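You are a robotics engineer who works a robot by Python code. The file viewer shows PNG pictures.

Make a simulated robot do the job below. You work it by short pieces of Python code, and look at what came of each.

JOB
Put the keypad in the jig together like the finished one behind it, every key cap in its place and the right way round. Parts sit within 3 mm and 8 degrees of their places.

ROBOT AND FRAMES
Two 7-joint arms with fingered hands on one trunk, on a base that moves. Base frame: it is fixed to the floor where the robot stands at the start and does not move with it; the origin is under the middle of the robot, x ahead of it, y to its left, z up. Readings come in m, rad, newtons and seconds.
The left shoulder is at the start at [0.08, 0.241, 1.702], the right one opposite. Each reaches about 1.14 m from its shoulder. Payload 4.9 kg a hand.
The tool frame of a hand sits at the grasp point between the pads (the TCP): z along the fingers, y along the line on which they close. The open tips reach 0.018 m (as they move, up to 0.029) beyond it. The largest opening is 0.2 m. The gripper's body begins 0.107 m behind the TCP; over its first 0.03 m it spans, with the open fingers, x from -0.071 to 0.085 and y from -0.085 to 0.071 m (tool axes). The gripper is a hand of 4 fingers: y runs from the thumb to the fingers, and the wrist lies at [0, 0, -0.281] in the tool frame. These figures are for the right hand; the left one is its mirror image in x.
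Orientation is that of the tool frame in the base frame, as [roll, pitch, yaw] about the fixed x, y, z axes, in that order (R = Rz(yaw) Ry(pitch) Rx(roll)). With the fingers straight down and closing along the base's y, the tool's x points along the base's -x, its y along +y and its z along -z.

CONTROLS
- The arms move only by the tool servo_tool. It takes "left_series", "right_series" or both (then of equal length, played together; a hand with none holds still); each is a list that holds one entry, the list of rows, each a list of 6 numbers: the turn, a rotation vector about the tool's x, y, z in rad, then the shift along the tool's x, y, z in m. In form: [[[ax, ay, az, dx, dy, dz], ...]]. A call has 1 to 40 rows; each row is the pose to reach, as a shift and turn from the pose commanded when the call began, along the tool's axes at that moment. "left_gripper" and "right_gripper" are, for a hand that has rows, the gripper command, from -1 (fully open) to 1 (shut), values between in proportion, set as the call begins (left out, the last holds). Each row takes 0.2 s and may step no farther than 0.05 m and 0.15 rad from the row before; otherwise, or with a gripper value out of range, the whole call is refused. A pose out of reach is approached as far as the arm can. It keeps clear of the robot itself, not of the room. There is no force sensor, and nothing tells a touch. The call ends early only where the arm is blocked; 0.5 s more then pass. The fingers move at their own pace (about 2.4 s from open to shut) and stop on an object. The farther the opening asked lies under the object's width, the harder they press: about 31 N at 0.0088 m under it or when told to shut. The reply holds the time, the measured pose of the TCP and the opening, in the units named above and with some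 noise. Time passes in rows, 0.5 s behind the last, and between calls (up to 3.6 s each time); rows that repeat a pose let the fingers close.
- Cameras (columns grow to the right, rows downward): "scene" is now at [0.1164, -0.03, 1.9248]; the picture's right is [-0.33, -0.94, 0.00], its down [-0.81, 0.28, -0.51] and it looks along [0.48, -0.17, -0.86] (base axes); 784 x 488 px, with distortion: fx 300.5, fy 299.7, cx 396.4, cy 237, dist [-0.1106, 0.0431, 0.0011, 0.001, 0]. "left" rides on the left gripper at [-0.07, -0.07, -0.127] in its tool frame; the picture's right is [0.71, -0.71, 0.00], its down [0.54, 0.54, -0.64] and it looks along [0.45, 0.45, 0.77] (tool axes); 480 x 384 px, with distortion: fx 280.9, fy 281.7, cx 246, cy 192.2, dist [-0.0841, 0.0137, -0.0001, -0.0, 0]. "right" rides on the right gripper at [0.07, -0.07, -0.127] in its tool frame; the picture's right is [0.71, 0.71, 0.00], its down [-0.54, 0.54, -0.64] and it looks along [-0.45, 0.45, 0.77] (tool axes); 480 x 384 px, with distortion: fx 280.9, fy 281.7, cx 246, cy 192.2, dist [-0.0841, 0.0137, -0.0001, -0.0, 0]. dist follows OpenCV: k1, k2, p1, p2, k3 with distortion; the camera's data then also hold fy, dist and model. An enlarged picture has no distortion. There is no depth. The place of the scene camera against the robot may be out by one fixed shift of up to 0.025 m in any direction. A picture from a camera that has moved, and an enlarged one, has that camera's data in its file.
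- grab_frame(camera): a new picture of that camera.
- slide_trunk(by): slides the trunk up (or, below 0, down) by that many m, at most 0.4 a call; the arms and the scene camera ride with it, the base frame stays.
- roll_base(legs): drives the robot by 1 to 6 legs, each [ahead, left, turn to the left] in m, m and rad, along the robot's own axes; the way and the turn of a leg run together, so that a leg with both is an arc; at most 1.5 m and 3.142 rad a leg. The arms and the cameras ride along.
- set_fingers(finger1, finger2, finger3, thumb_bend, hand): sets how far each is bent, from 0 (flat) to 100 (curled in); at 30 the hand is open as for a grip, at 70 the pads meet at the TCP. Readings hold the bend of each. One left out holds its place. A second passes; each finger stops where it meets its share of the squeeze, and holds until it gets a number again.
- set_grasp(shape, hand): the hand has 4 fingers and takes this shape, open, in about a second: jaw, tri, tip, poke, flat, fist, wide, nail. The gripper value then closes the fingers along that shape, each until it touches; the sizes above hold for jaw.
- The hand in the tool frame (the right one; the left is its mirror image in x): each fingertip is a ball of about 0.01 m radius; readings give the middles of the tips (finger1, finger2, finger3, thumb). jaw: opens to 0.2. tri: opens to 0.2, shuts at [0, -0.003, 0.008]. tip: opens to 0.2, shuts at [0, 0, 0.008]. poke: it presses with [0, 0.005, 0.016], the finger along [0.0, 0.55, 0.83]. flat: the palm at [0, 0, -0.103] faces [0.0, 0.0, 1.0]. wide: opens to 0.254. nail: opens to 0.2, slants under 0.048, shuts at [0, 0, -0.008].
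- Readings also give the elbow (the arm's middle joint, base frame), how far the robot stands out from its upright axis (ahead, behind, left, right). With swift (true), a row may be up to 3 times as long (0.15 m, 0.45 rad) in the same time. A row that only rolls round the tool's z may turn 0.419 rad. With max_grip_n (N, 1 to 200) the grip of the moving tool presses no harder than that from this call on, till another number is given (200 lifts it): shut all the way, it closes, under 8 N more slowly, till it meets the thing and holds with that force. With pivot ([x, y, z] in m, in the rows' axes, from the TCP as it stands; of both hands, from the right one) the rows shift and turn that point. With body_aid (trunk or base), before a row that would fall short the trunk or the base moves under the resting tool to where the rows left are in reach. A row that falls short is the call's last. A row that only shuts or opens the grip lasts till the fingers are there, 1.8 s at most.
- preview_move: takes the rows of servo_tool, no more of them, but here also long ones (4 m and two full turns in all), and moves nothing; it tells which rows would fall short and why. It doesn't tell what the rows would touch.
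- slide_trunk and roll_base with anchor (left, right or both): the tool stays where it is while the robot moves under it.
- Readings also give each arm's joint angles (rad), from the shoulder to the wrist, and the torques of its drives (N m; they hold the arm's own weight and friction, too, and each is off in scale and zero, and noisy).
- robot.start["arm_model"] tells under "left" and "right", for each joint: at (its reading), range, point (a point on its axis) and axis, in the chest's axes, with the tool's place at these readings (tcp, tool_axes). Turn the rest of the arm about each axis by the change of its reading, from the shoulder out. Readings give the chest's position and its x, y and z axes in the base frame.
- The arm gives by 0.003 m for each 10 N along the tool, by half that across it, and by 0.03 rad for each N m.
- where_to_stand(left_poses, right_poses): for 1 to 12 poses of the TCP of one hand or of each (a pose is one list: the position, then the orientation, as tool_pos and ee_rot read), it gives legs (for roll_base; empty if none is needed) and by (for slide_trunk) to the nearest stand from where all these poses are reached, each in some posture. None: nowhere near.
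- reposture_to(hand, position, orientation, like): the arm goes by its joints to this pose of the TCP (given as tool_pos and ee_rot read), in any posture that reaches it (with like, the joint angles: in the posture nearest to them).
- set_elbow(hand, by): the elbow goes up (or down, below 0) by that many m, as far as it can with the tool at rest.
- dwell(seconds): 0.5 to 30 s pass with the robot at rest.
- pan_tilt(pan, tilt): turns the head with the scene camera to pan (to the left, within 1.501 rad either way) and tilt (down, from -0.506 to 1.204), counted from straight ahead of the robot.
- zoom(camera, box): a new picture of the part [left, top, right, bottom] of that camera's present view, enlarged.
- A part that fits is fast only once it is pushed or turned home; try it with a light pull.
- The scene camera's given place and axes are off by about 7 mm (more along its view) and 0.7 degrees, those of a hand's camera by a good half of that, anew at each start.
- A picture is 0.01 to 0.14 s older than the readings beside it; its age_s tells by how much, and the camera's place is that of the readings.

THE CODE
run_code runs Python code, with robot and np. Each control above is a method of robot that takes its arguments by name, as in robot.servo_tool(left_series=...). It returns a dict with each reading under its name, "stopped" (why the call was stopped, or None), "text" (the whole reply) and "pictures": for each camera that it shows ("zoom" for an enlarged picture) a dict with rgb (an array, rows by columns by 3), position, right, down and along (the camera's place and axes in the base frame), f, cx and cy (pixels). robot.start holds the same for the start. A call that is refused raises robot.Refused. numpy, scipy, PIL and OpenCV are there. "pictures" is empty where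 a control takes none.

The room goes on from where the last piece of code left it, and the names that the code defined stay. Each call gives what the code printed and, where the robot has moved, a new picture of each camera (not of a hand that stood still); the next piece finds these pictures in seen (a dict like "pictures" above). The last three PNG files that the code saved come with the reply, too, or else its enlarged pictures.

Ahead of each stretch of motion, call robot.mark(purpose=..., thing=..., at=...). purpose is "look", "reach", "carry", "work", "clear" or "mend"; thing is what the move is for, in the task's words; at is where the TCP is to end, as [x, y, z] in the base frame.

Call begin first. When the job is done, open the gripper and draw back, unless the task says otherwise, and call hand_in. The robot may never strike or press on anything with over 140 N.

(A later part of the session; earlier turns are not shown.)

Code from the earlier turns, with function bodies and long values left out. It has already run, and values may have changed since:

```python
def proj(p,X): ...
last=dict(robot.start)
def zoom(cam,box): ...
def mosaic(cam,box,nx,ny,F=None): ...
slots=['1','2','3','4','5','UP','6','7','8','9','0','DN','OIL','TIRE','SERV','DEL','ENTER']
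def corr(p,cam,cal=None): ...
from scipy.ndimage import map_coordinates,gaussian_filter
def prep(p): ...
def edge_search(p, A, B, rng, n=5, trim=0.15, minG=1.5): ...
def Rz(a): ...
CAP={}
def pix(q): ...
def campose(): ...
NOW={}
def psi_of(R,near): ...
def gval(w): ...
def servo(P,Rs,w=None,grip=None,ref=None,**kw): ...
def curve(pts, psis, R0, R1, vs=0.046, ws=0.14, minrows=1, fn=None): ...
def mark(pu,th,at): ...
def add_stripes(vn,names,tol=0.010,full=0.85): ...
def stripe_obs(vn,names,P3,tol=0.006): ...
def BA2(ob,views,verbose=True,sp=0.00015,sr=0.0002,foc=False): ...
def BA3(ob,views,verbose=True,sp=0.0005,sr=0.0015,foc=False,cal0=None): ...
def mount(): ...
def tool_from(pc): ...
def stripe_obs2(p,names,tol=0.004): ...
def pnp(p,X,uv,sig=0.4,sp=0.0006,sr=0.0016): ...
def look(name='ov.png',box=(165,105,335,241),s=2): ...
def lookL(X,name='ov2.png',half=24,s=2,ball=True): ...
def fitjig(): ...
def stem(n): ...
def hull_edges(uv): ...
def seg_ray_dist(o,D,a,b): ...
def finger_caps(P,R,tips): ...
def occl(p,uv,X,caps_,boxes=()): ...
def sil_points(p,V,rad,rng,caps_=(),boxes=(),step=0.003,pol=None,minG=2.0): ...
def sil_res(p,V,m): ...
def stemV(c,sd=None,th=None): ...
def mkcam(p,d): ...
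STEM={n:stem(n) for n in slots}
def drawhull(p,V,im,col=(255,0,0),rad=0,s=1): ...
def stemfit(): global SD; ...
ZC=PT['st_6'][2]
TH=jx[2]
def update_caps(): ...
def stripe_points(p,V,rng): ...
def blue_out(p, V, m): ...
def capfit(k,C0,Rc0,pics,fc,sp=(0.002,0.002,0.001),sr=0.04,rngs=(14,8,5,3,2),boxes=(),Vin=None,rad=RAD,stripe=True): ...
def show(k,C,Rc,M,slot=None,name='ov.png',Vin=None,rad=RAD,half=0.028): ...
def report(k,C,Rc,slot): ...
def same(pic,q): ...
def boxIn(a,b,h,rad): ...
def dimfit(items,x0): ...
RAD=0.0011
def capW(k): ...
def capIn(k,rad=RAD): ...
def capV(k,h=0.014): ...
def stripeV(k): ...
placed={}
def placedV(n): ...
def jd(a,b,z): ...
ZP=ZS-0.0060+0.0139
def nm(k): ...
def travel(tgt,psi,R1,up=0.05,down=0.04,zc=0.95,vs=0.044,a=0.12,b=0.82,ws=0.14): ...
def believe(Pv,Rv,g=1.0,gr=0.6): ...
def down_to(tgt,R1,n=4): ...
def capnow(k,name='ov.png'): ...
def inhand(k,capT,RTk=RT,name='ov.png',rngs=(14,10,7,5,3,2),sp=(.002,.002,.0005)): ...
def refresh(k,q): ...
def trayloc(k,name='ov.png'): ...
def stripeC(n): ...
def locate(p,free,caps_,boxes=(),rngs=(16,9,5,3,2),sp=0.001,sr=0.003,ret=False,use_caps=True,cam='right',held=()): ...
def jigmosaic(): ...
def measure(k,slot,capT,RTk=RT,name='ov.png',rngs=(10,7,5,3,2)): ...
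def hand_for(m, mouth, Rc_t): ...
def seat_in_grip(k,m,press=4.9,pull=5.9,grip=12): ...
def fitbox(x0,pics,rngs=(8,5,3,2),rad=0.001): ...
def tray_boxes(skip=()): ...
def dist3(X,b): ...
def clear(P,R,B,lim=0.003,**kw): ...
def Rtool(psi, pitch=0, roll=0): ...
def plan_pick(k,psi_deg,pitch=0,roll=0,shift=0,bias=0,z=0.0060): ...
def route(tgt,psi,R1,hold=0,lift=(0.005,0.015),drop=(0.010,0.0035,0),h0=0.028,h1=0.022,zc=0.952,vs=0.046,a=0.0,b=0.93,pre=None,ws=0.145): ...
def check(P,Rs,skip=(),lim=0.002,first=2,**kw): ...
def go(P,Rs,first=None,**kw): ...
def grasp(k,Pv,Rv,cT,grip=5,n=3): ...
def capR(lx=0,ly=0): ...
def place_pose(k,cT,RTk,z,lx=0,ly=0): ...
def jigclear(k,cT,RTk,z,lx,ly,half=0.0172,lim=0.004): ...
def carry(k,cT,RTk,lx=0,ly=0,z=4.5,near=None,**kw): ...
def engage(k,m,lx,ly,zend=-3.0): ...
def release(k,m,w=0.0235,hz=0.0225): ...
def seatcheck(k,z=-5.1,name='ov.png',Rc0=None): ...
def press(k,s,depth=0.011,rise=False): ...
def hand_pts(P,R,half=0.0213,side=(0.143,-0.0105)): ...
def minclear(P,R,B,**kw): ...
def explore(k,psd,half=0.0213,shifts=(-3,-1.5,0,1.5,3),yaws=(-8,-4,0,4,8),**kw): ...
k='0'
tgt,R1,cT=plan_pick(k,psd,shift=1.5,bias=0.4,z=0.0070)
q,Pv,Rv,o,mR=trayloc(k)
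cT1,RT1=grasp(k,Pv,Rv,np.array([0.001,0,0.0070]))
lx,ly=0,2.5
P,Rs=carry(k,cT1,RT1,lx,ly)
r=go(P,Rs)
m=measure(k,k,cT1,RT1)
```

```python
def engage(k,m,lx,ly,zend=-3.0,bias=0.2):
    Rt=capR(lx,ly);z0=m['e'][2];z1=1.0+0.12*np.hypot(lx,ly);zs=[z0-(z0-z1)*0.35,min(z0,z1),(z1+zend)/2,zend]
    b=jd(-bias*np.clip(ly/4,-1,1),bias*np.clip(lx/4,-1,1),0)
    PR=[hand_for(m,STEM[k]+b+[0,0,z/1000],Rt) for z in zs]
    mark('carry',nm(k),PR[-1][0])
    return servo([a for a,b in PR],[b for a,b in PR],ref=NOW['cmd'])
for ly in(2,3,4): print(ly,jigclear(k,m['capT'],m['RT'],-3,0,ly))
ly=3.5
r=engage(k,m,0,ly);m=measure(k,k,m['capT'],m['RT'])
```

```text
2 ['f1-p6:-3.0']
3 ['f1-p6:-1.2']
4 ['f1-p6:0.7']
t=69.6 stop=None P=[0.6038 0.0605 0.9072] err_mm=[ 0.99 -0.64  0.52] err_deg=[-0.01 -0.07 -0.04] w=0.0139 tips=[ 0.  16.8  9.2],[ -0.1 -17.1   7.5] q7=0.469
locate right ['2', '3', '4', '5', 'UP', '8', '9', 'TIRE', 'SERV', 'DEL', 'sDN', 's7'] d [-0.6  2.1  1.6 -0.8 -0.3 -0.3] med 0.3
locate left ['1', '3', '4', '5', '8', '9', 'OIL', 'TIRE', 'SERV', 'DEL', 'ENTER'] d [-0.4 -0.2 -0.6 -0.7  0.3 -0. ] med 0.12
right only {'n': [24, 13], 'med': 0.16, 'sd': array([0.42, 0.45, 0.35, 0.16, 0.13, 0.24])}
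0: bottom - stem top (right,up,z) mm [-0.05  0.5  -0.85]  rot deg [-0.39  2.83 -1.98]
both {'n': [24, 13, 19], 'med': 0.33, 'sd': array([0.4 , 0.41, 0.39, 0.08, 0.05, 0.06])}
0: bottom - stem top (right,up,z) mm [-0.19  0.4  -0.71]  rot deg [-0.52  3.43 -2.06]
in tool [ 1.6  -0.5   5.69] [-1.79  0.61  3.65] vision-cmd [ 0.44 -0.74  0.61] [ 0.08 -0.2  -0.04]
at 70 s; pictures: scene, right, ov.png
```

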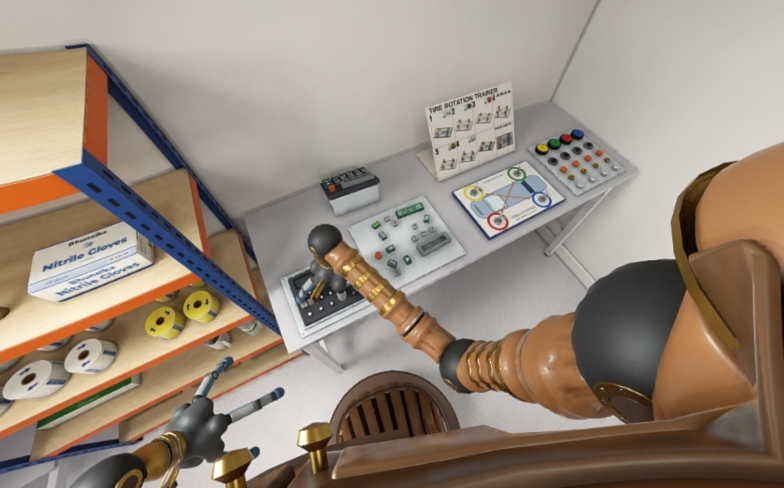

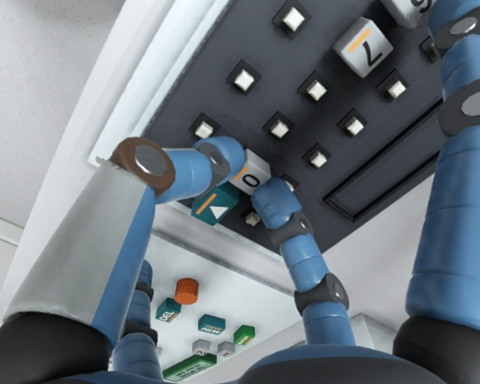

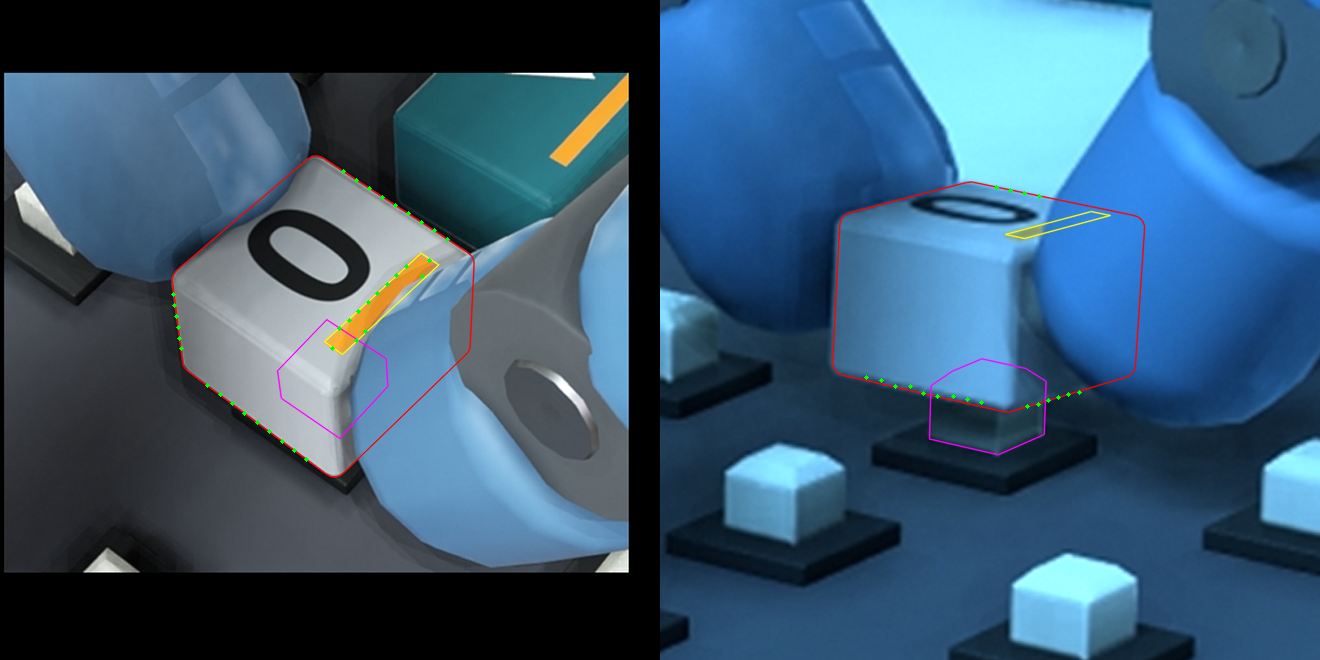

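```python
def nudge(k,m,lx,ly,zend=-3.0,bias=0.2):
    Rt=capR(lx,ly);z0=m['e'][2];b=jd(-bias*np.clip(ly/4,-1,1),bias*np.clip(lx/4,-1,1),0)
    PR=[hand_for(m,STEM[k]+b+[0,0,z/1000],Rt) for z in(z0+(zend-z0)*0.25,zend)]
    mark('carry',nm(k),PR[-1][0])
    return servo([a for a,b in PR],[b for a,b in PR],ref=NOW['cmd'])
r=nudge(k,m,0,3.5);m=measure(k,k,m['capT'],m['RT'])
```

```text
t=70.3 stop=None P=[0.6034 0.0601 0.904 ] err_mm=[ 1.06 -0.96 -0.4 ] err_deg=[-0.16 -0.03 -0.28] w=0.0139 tips=[ 0.  16.8  9.2],[ -0.1 -17.1   7.5] q7=0.438
locate right ['2', '3', '4', '5', 'UP', '8', '9', 'TIRE', 'SERV', 'DEL', 'sDN', 's7'] d [ 0.   2.6  1.8 -1.1 -0.6 -0.8] med 0.28
locate left ['1', '4', '5', '8', '9', 'OIL', 'TIRE', 'SERV', 'DEL', 'ENTER'] d [-0.3 -0.2 -0.6 -0.8  0.4 -0. ] med 0.12
right only {'n': [24, 14], 'med': 0.18, 'sd': array([0.41, 0.48, 0.35, 0.16, 0.14, 0.25])}
0: bottom - stem top (right,up,z) mm [-0.17 -0.46 -3.84]  rot deg [ 0.08  3.33 -0.12]
both {'n': [24, 14, 19], 'med': 0.34, 'sd': array([0.39, 0.43, 0.38, 0.08, 0.06, 0.07])}
0: bottom - stem top (right,up,z) mm [-0.27 -0.52 -3.78]  rot deg [-0.05  3.89 -0.25]
in tool [ 1.64 -0.45  5.72] [-1.8   1.1   3.62] vision-cmd [-0.12 -0.87 -0.14] [-0.02 -0.15 -0.27]
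at 70 s; pictures: scene, ov.png
```

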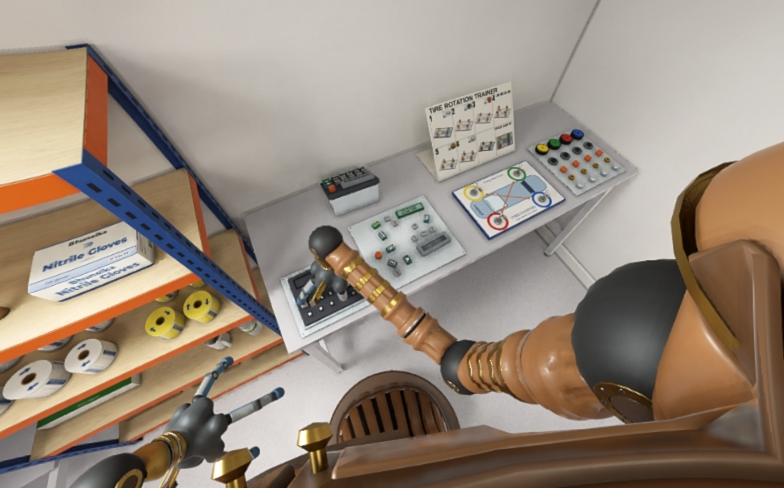

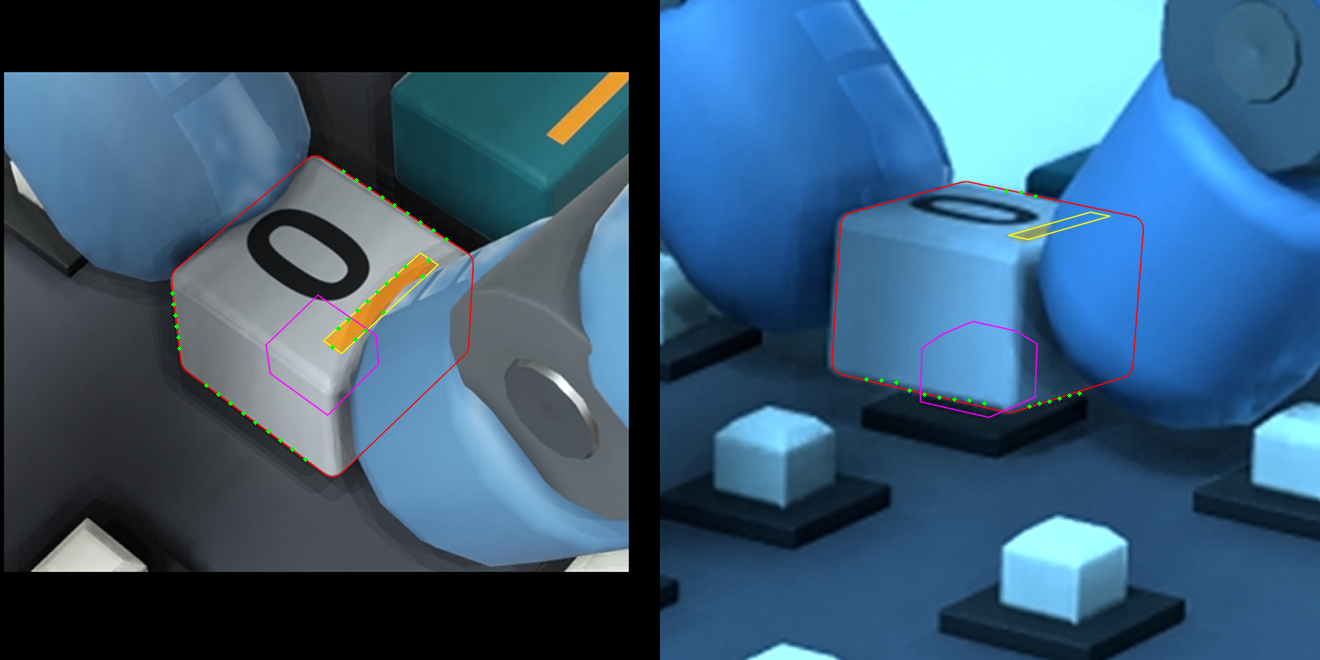

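```python
def finish(k,m,w=0.0235,depth=0.0118):
    r=release(k,m,w=w);s=seatcheck(k,name='ov2.png')
    if s['e'][2]<-4.0 and np.abs(s['e'][:2]).max()<1.0 and np.abs(s['rv']).max()<6:
        r=press(k,s,depth=depth,rise=True);s=seatcheck(k,z=-6,name='ov3.png')
        if abs(s['e'][2]+6)<0.35: placed[k]=np.r_[STEM[k][:2],ZP];print(k,'HOME')
    else: print('NOT PRESSED')
    return s
s=finish(k,m)
```

```text
t=72.4 stop=None P=[0.6029 0.0631 0.919 ] err_mm=[ 0.73 -0.56  0.11] err_deg=[ 0.13 -0.22 -0.  ] w=0.0216 tips=[ 0.3 20.5  8.2],[ -0.4 -20.7   7.8] q7=0.386
locate right ['1', '2', '3', '4', '5', 'UP', '8', '9', 'TIRE', 'SERV', 'DEL', 'sDN', 's6', 's7'] d [-0.6  0.8  1.2  0.3 -1.4 -0.1] med 0.3
locate left ['1', '2', '3', '4', '5', '8', '9', 'OIL', 'TIRE', 'SERV', 'DEL', 'ENTER'] d [-0.2 -0.2 -0.5 -0.5  0.1 -0.1] med 0.13
{'n': [34, 9, 47], 'med': 0.38, 'sd': array([0.27, 0.43, 0.37, 0.06, 0.05, 0.05])}
0: bottom - stem top (right,up,z) mm [ 0.13 -0.15 -4.84]  rot deg [ 0.04  0.78 -1.26]
vision-cmd [ 0.12  0.37 -0.65] tcp over seated top [-1.18  0.45 22.  ]
t=74.5 stop=None P=[0.6013 0.0605 0.9202] err_mm=[-0.71 -1.93 -0.76] err_deg=[ 0.16 -0.19 -0.12] w=0.0 tips=[-0.2 10.   7.4],[-0.4 -8.7  7.4] q7=0.384
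locate right ['2', '3', '4', '5', 'UP', '8', '9', 'TIRE', 'SERV', 'DEL', 's7'] d [-0.7  2.9  2.3  0.8 -0.   0.2] med 0.29
locate left ['1', '4', '5', 'UP', '8', '9', 'OIL', 'TIRE', 'SERV', 'DEL', 'ENTER'] d [-0.3  0.1 -0.6 -0.   0.6  0.2] med 0.09
{'n': [27, 0, 21], 'med': 0.5, 'sd': array([0.88, 0.46, 0.9 , 0.11, 0.14, 0.06])}
0: bottom - stem top (right,up,z) mm [-0.25 -0.57 -5.52]  rot deg [-0.17 -0.91  0.62]
vision-cmd [ 0.15 -1.   -0.87] tcp over seated top [ 1.35 -0.2  23.78]
at 74 s; pictures: scene, right, ov2.png, ov3.png
```

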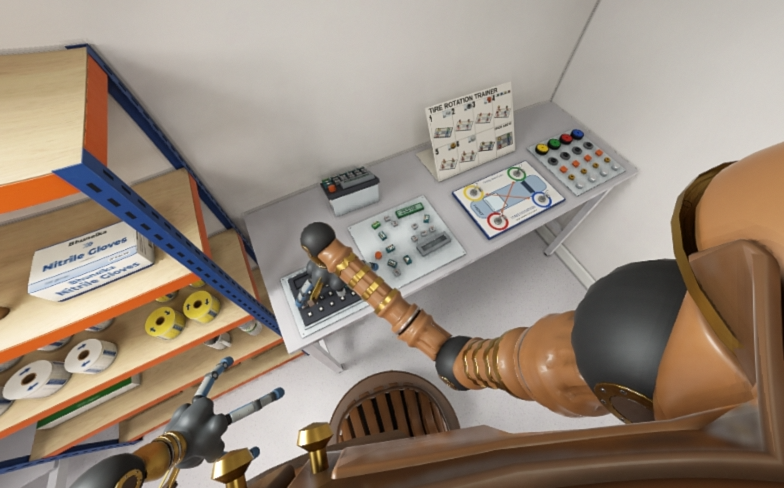

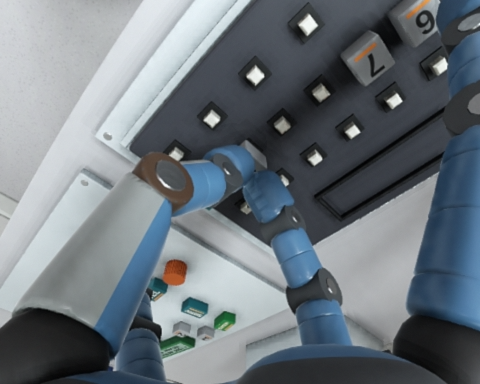

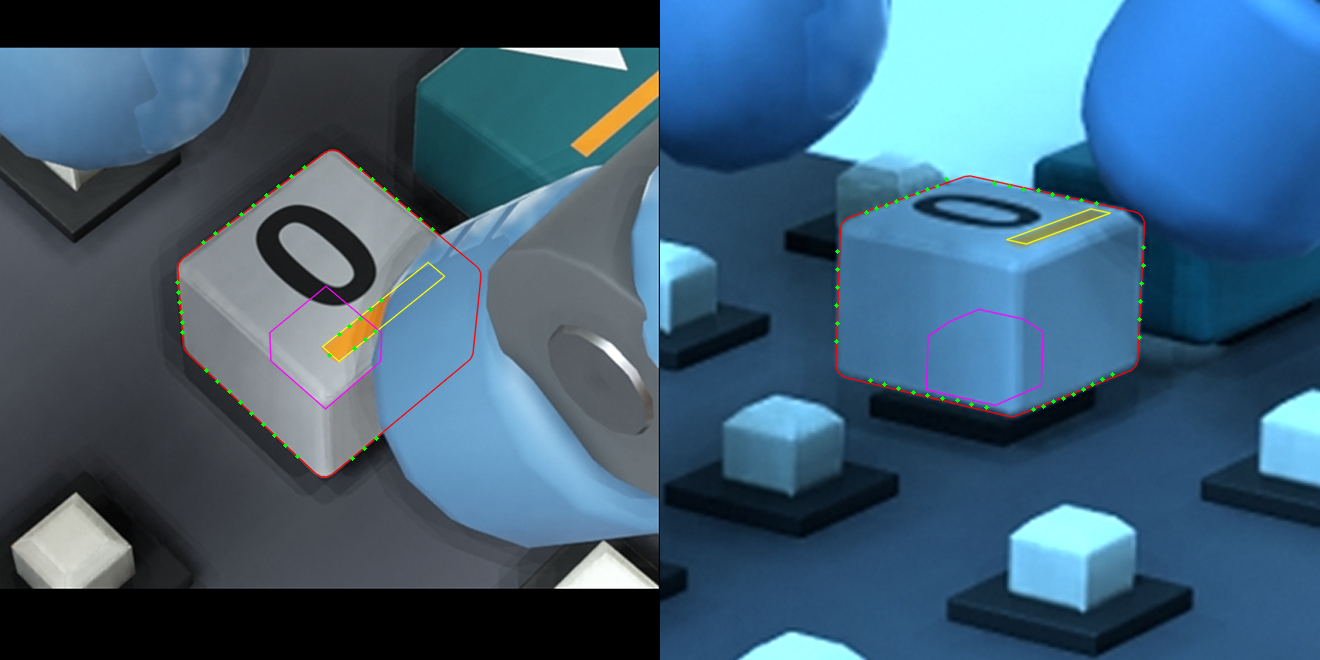

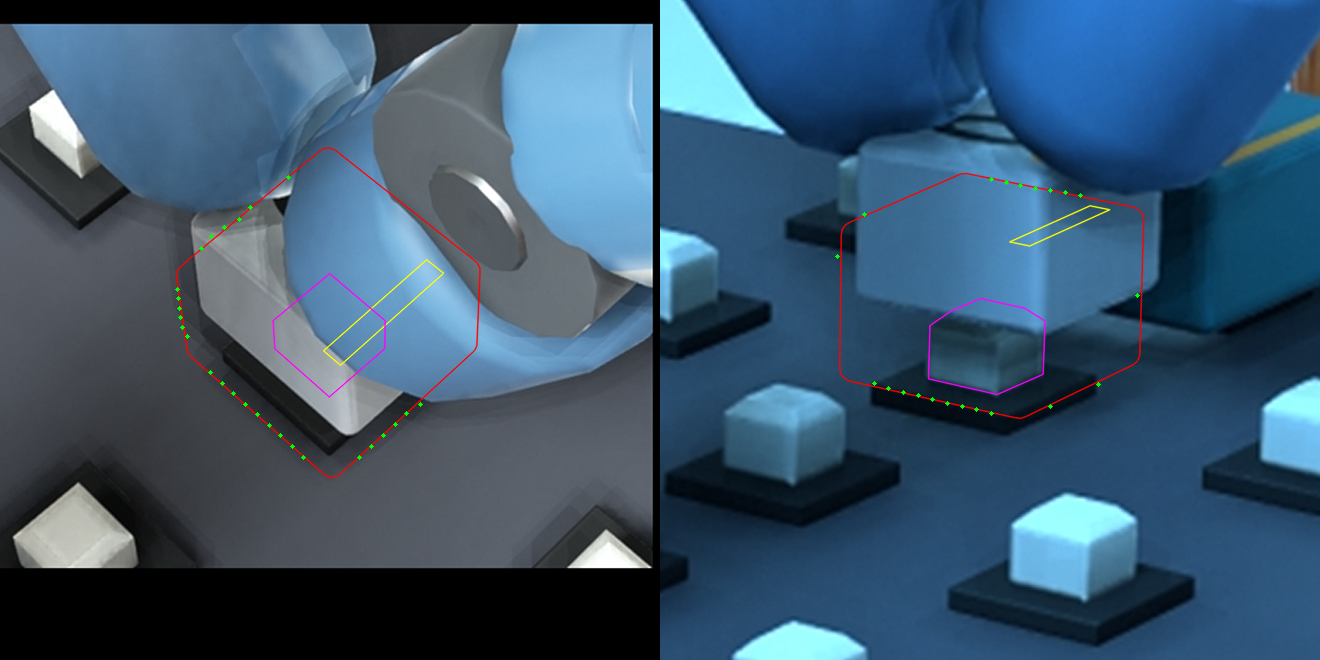

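```python
s=seatcheck(k,z=0.8,name='ov.png')
print('cap top in tool',(s['Rv'].T@(s['C']-s['Pv'])*1000).round(2),last['right_fingertips'])
```

```text
locate right ['2', '3', '4', '5', 'UP', '8', '9', 'TIRE', 'SERV', 'DEL', 's7'] d [-0.7  3.   2.3  0.8 -0.   0.2] med 0.29
locate left ['1', '4', '5', '8', '9', 'OIL', 'TIRE', 'SERV', 'DEL', 'ENTER'] d [-0.3  0.1 -0.6  0.   0.6  0.2] med 0.09
{'n': [14, 0, 19], 'med': 0.51, 'sd': array([1.15, 1.14, 0.99, 0.22, 0.2 , 0.13])}
0: bottom - stem top (right,up,z) mm [1.07 2.64 0.46]  rot deg [9.4  2.4  3.54]
vision-cmd [ 0.15 -1.   -0.87] tcp over seated top [ 1.35 -0.2  23.77]
cap top in tool [-0.47  0.5  17.41] [[0.1211, -0.0002, 0.0037], [-0.0002, 0.01, 0.0074], [-0.1285, 0.0006, 0.0003], [-0.0004, -0.0087, 0.0074]]
at 74 s; pictures: ov.png
```

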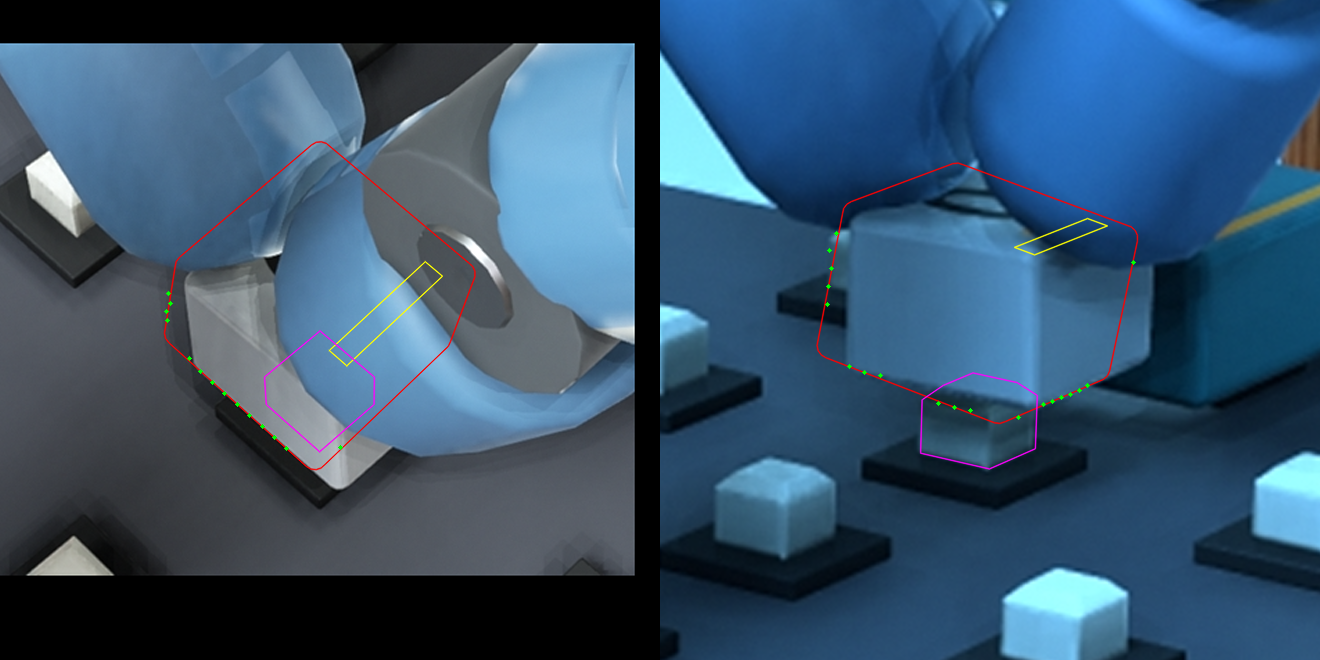

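```python
_es=edge_search
def edge_search(p,A,B,rng,n=5,trim=0.15,minG=1.5):
    fl=prep(p);d=B-A;L=np.linalg.norm(d)
    if L<6: return []
    d=d/L;nn=np.array([-d[1],d[0]]);out=[];ss=np.arange(-rng-1,rng+1.01,0.5);ts=np.linspace(trim,1-trim,n+1)
    for i in range(n):
        tt=np.linspace(ts[i],ts[i+1],max(3,min(15,int(L*(ts[i+1]-ts[i])))))
        pts=A[None,None]+tt[:,None,None]*L*d+ss[None,:,None]*nn
        if pts.min()<0 or pts[...,0].max()>fl.shape[2]-1 or pts[...,1].max()>fl.shape[1]-1: continue
        pr=np.stack([map_coordinates(fl[c],[pts[...,1],pts[...,0]],order=1).mean(0) for c in range(3)])
        g=np.linalg.norm(pr[:,2:]-pr[:,:-2],axis=0);s=ss[1:-1]
        loc=[j for j in range(1,len(g)-1) if g[j]>=g[j-1] and g[j]>=g[j+1] and g[j]>minG]
        if not loc: continue
        j=max(loc,key=lambda j:g[j]*np.exp(-0.5*(s[j]/(rng*0.8))**2))
        den=g[j-1]-2*g[j]+g[j+1];off=0.5*(g[j-1]-g[j+1])/den*0.5 if den<0 else 0
        t=tt.mean();out.append((t,A+t*L*d+(s[j]+off)*nn,nn,g[j]))
    return out
def seatcheck(k,z=-5.1,name='ov.png',Rc0=None,xy=(0,0),sr=0.04):
    P_,R_=tool_from(corr(NOW['pic'],'right'));Rc0=capR() if Rc0 is None else Rc0
    C=STEM[k]+jd(*xy,z)+Rc0@[0,0,0.0139]
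    free=[n for n in slots if n not in placed and n!=k];mR=jigmosaic();FC=finger_caps(P_,R_,last['right_fingertips'])
    bx=[capV(k)@Rc0.T+C];pb=[placedV(n) for n in placed if n!=k]
    qR=locate(corr(mR,'right'),free,FC,bx+pb,rngs=(12,7,4,2,2),held=bx);Pv,Rv=tool_from(qR);FC=finger_caps(Pv,Rv,last['right_fingertips'])
    u,v=proj(corr(NOW['pic'],'right'),C-[0,0,0.005])[0];qRb=same(zoom('right',[u-45,v-36,u+45,v+36]),qR)
    qL=locate(corr(mosaic('left',[185,185,315,250],2,1),'left'),free,FC,bx+pb,rngs=(8,5,3,2),cam='left');qLb=same(lookL(C-[0,0,0.010],name=None,half=20),qL)
    C,Rc,M,info=capfit(k,C,Rc0,[('right',qRb),('left',qLb)],FC,rngs=(14,10,7,4,3,2),sp=(.001,.001,.002),sr=sr,rad=RAD,boxes=pb);print(info)
    e,rv=report(k,C,Rc,k);show(k,C,Rc,M,k,rad=RAD,name=name)
    print('vision-cmd',((Pv-NOW['cmd'][0])*1000).round(2),'tcp over seated top',((Pv-np.r_[STEM[k][:2],ZP])@Rz(TH)*1000).round(2))
    return dict(C=C,Rc=Rc,e=e,rv=rv,Pv=Pv,Rv=Rv,qR=qR,qL=qL,capT=Rv.T@(C-Pv),RT=Rv.T@Rc,med=info['med'])
s=seatcheck(k,z=1.3,xy=(1.6,-0.7),sr=0.02);print(s['capT']*1000)
```

```text
locate right ['2', '3', '4', '5', 'UP', '8', '9', 'TIRE', 'SERV', 'DEL', 's7'] d [-0.7  2.9  2.3  0.8 -0.   0.2] med 0.29
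locate left ['1', '4', '5', '8', '9', 'OIL', 'TIRE', 'SERV', 'DEL', 'ENTER'] d [-0.4  0.1 -0.6  0.   0.6  0.2] med 0.09
{'n': [18, 0, 28], 'med': 0.29, 'sd': array([0.73, 0.74, 0.56, 0.14, 0.13, 0.08])}
0: bottom - stem top (right,up,z) mm [ 0.78 -1.65  1.51]  rot deg [0.1  0.97 0.71]
vision-cmd [ 0.15 -1.   -0.87] tcp over seated top [ 1.35 -0.2  23.78]
[ 0.25   -1.5445 16.1624]
at 74 s; pictures: ov.png
```

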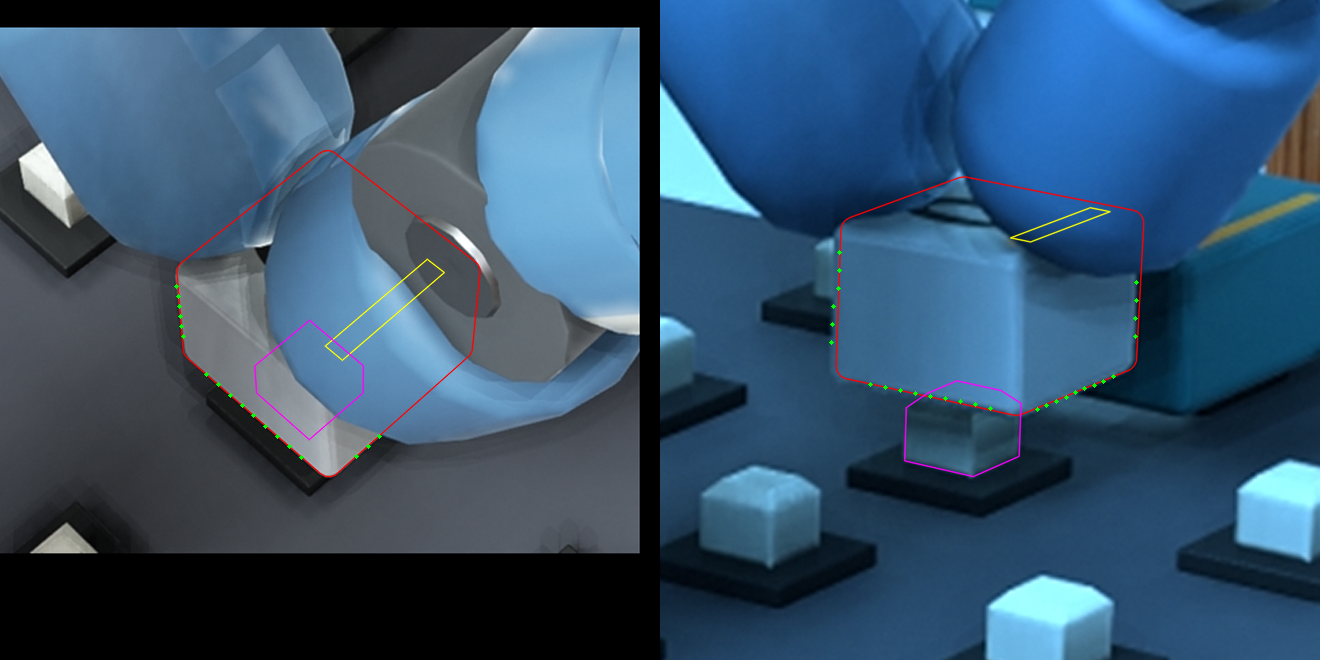

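```python
zs=[1.3,-0.5,-3,-6,-9.5,-11.5,-11.5]
PR=[hand_for(s,STEM[k]+[0,0,z/1000],capR()) for z in zs]
mark('mend',nm(k),PR[-1][0])
tq0=np.array(last['right_joint torques'])
r=servo([a for a,b in PR],[b for a,b in PR],ref=NOW['cmd']);print(r['right_fingertips'],np.array(r['right_joint torques'])-tq0)
s2=seatcheck(k,z=-6,sr=0.02);print(s2['capT']*1000)
```

```text
t=76.0 stop=None P=[0.6032 0.063  0.9129] err_mm=[-0.18 -0.96  5.02] err_deg=[-0.11 -0.2   0.21] w=0.0 tips=[ 0.2 10.1  8.8],[ 0.5 -8.2  8.1] q7=0.401
[[0.117, 0.0004, 0.0049], [0.0002, 0.0101, 0.0088], [-0.1285, 0.0006, 0.0003], [0.0005, -0.0082, 0.0081]] [-0.23 -4.58 -0.77 -5.2  -0.05  1.22  0.02]
locate right ['3', '4', '5', 'UP', '8', '9', 'TIRE', 'SERV', 'DEL', 's7'] d [-0.   1.7  3.5  0.1 -0.   0.1] med 0.26
locate left ['1', '4', '5', '8', '9', 'OIL', 'TIRE', 'SERV', 'DEL', 'ENTER'] d [ 0.2  3.4 -1.6 -0.2 -0.2  0.1] med 0.1
{'n': [18, 0, 28], 'med': 0.37, 'sd': array([0.79, 0.67, 0.46, 0.13, 0.15, 0.1 ])}
0: bottom - stem top (right,up,z) mm [-0.05  0.05 -5.86]  rot deg [-1.98 -0.58  0.1 ]
vision-cmd [ 0.12 -0.66  4.93] tcp over seated top [-0.27  1.52 16.57]
[ 0.1836 -1.0116 16.3333]
at 76 s; pictures: scene, right, ov.png
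```

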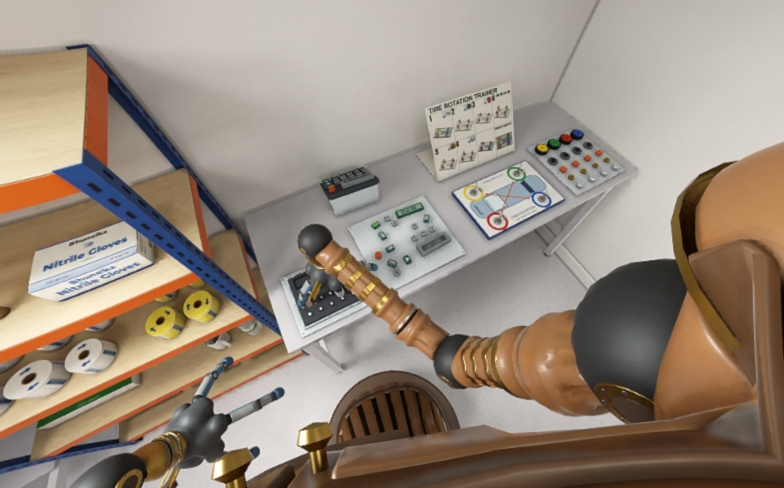

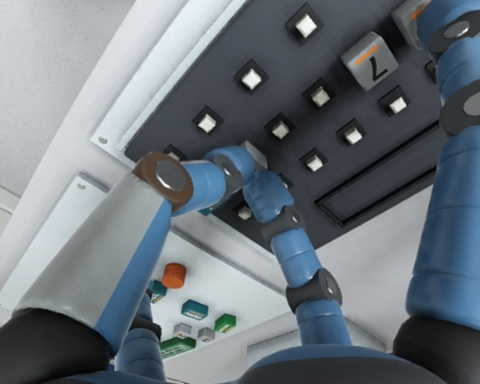

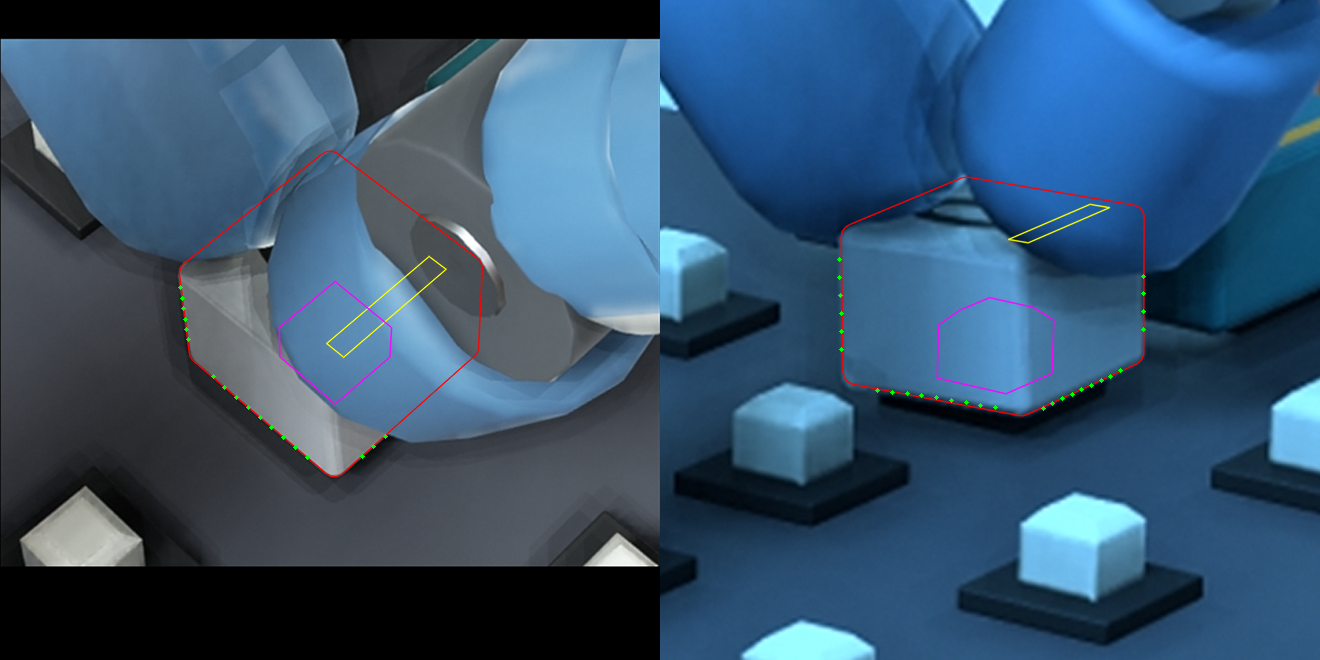

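```python
c0,R0=NOW['cmd'];P=[c0+jd(0,-0.5,3.5),c0+jd(0,-0.8,6.4)]
mark('work',nm(k),P[-1]);r=servo(P,[R0]*2,ref=NOW['cmd']);print(r['right_fingertips'],np.array(r['right_joint torques'])-tq0)
s2=seatcheck(k,z=-6,sr=0.02);print(s2['capT']*1000)
```

```text
t=76.8 stop=None P=[0.603  0.0629 0.913 ] err_mm=[ 0.41 -0.89 -1.28] err_deg=[-0.06 -0.23  0.23] w=0.0 tips=[ 0.2 10.1  8.8],[ 0.5 -8.2  8.1] q7=0.401
[[0.117, 0.0004, 0.0049], [0.0002, 0.0101, 0.0088], [-0.1285, 0.0006, 0.0003], [0.0005, -0.0082, 0.0081]] [ 0.23 -1.02 -0.44  0.52 -0.12 -0.39 -0.01]
locate right ['3', '4', '5', 'UP', '8', '9', 'TIRE', 'SERV', 'DEL', 's7'] d [-0.2  2.4  3.6  0.1 -0.   0.2] med 0.26
locate left ['1', '4', '5', '8', '9', 'OIL', 'TIRE', 'SERV', 'DEL', 'ENTER'] d [-0.1  1.2 -0.8 -0.1 -0.   0.3] med 0.11
{'n': [18, 0, 28], 'med': 0.51, 'sd': array([0.83, 0.67, 0.49, 0.13, 0.16, 0.11])}
0: bottom - stem top (right,up,z) mm [-0.1   0.06 -5.77]  rot deg [-1.71 -0.48  0.23]
vision-cmd [ 0.78 -0.6  -1.41] tcp over seated top [-0.21  1.39 16.63]
[ 0.2511 -0.9535 16.3038]
at 77 s; pictures: scene, ov.png
```

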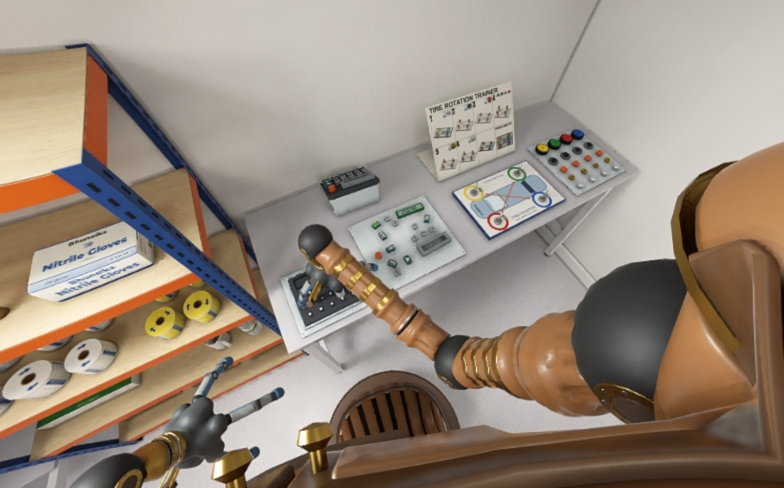

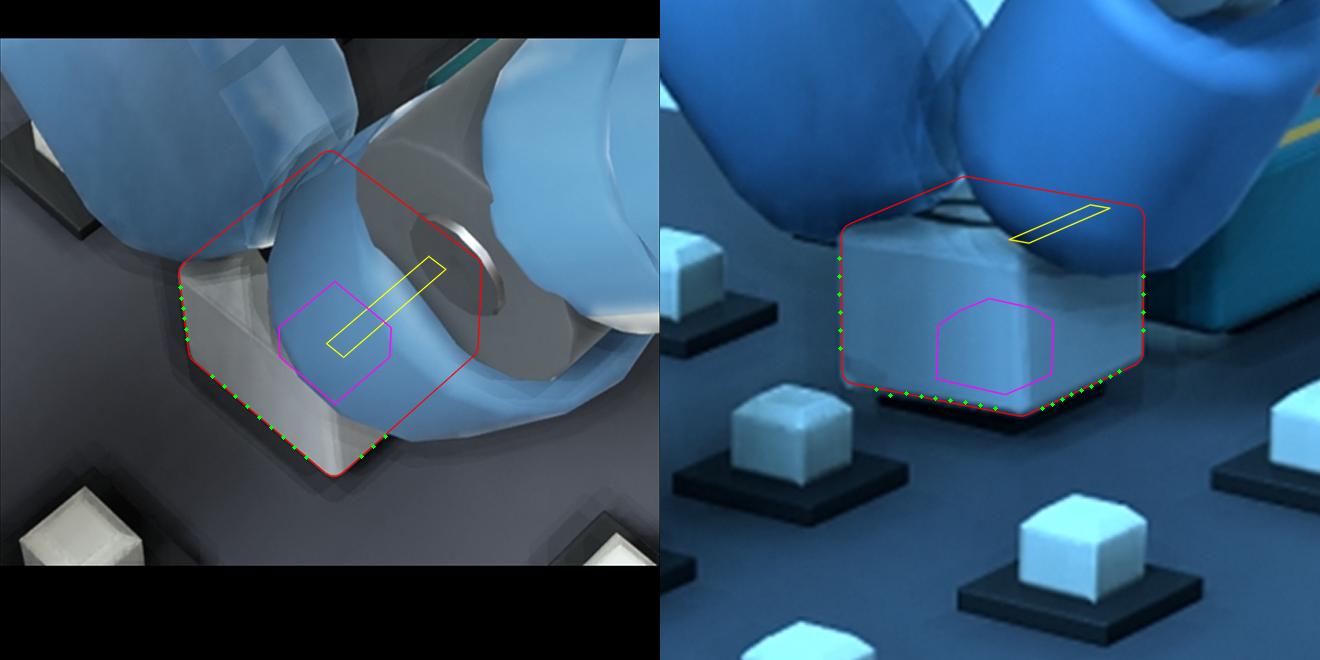

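```python
c0,R0=NOW['cmd'];P=[c0+jd(0,0,1.3)]
r=servo(P,[R0],ref=NOW['cmd']);print(r['right_fingertips'],np.array(r['right_joint torques'])-tq0)
s2=seatcheck(k,z=-6,sr=0.02);print(s2['capT']*1000)
```

```text
t=77.3 stop=None P=[0.6022 0.0628 0.9146] err_mm=[-0.44 -0.99 -1.  ] err_deg=[-0.07 -0.29  0.17] w=0.0 tips=[ 0.2 10.1  8.8],[ 0.5 -8.2  8.1] q7=0.403
[[0.117, 0.0004, 0.0049], [0.0002, 0.0101, 0.0088], [-0.1285, 0.0006, 0.0003], [0.0005, -0.0082, 0.0081]] [-0.52  1.13 -0.63  2.   -0.11 -0.59  0.05]
locate right ['3', '4', '5', 'UP', '8', '9', 'TIRE', 'SERV', 'DEL', 's7'] d [ 0.9  3.9  4.6  0.3 -0.4  1.8] med 0.24
locate left ['1', '4', '5', '8', '9', 'OIL', 'TIRE', 'SERV', 'DEL', 'ENTER'] d [ 0.6  1.6  0.  -0.2  0.2  0.4] med 0.11
{'n': [18, 0, 28], 'med': 0.41, 'sd': array([0.72, 0.67, 0.49, 0.14, 0.14, 0.1 ])}
0: bottom - stem top (right,up,z) mm [-0.11  0.1  -5.73]  rot deg [-1.39 -0.46  0.31]
vision-cmd [ 0.71 -0.67 -2.67] tcp over seated top [-0.15  1.31 16.67]
[ 0.2797 -0.9395 16.2967]
at 77 s; pictures: scene, ov.png
```

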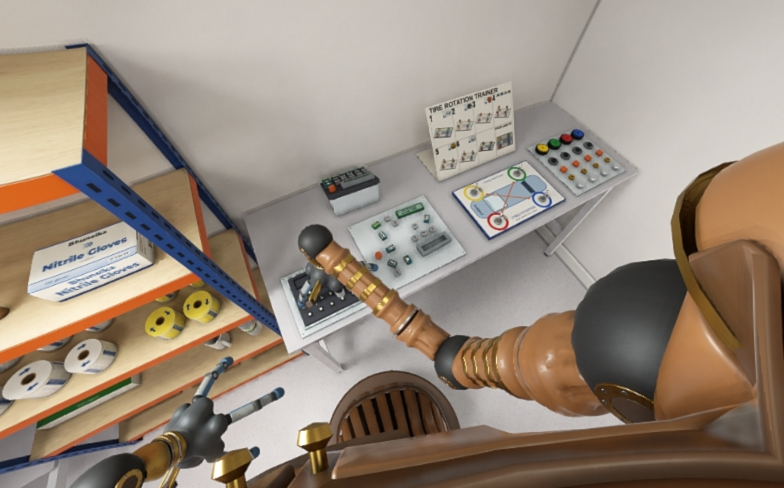

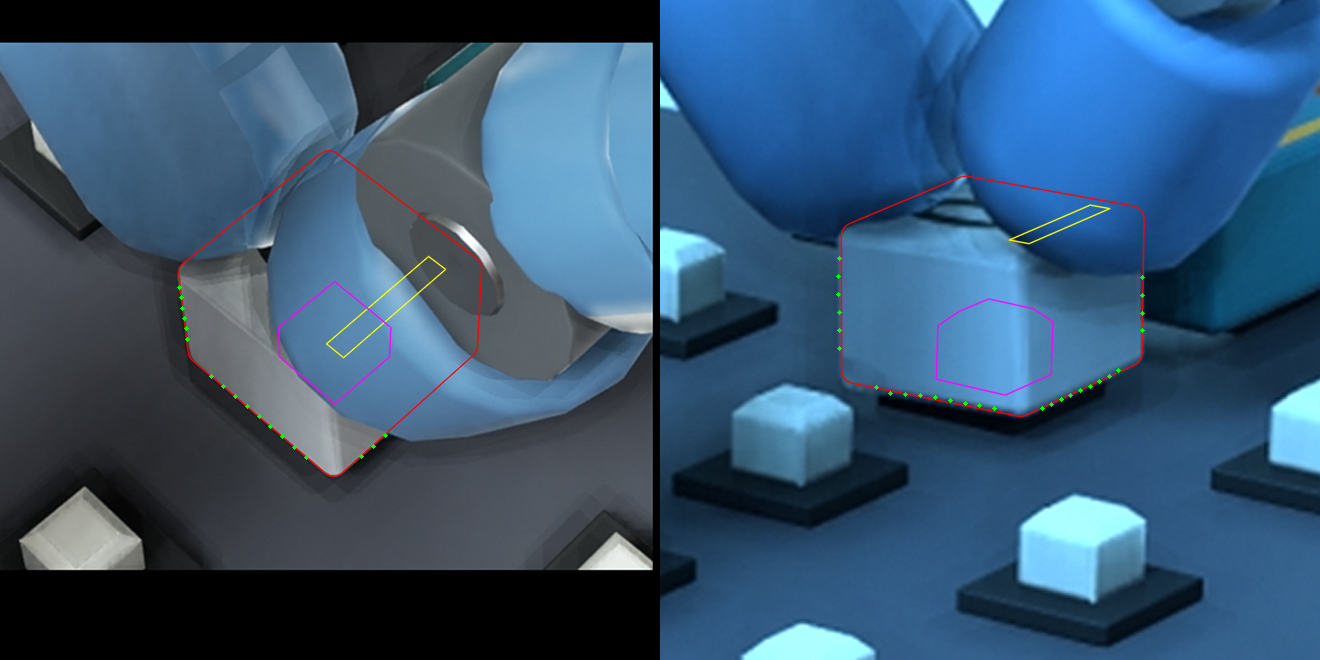

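```python
placed['0']=np.r_[STEM['0'][:2],ZP]
k='8';psd=np.degrees(CAP[k][2])+90
tgt,R1,cT=plan_pick(k,psd,bias=-0.6,z=0.0175)
P,Rs=route(tgt,np.radians(psd),R1,hold=2,lift=(0.004,0.013),h0=0.02,zc=0.955,drop=(0.009,0.003,0),h1=0.02)
check(P,Rs,skip=[k,'p0'],lim=0.003,first=3,half=0.015)
mark('reach',nm(k),tgt)
r=go(P,Rs,w=0.011);print(r['right_fingertips'])
q,Pv,Rv,o,mR=trayloc(k);g1=lookL(np.r_[CAP[k][:2],ZC],half=14)
```

```text
18 rows; near: {}
every row is in reach
t=81.9 stop=None P=[ 0.7635 -0.2609  0.8882] err_mm=[-1.86 -0.34 -1.34] err_deg=[-0.01  0.03 -0.03] w=0.0096 tips=[-0.4 15.9  8.1],[  0.4 -14.5   8.9] q7=1.077
[[0.1459, 0.0, -0.0131], [-0.0004, 0.0159, 0.0081], [-0.1444, 0.0001, -0.0119], [0.0004, -0.0145, 0.0089]]
seen ['2', '9', '4'] off [] rms 0.2 vision-cmd [-2.01 -1.66 -0.7 ] [-0.08  0.02 -0.1 ]
stripe moved [-37.2 -33.9  -0. ] len 12.1 cap in tool [ 2.42 -1.61 16.79]
at 82 s; pictures: scene, right, ov.png, ov2.png
```

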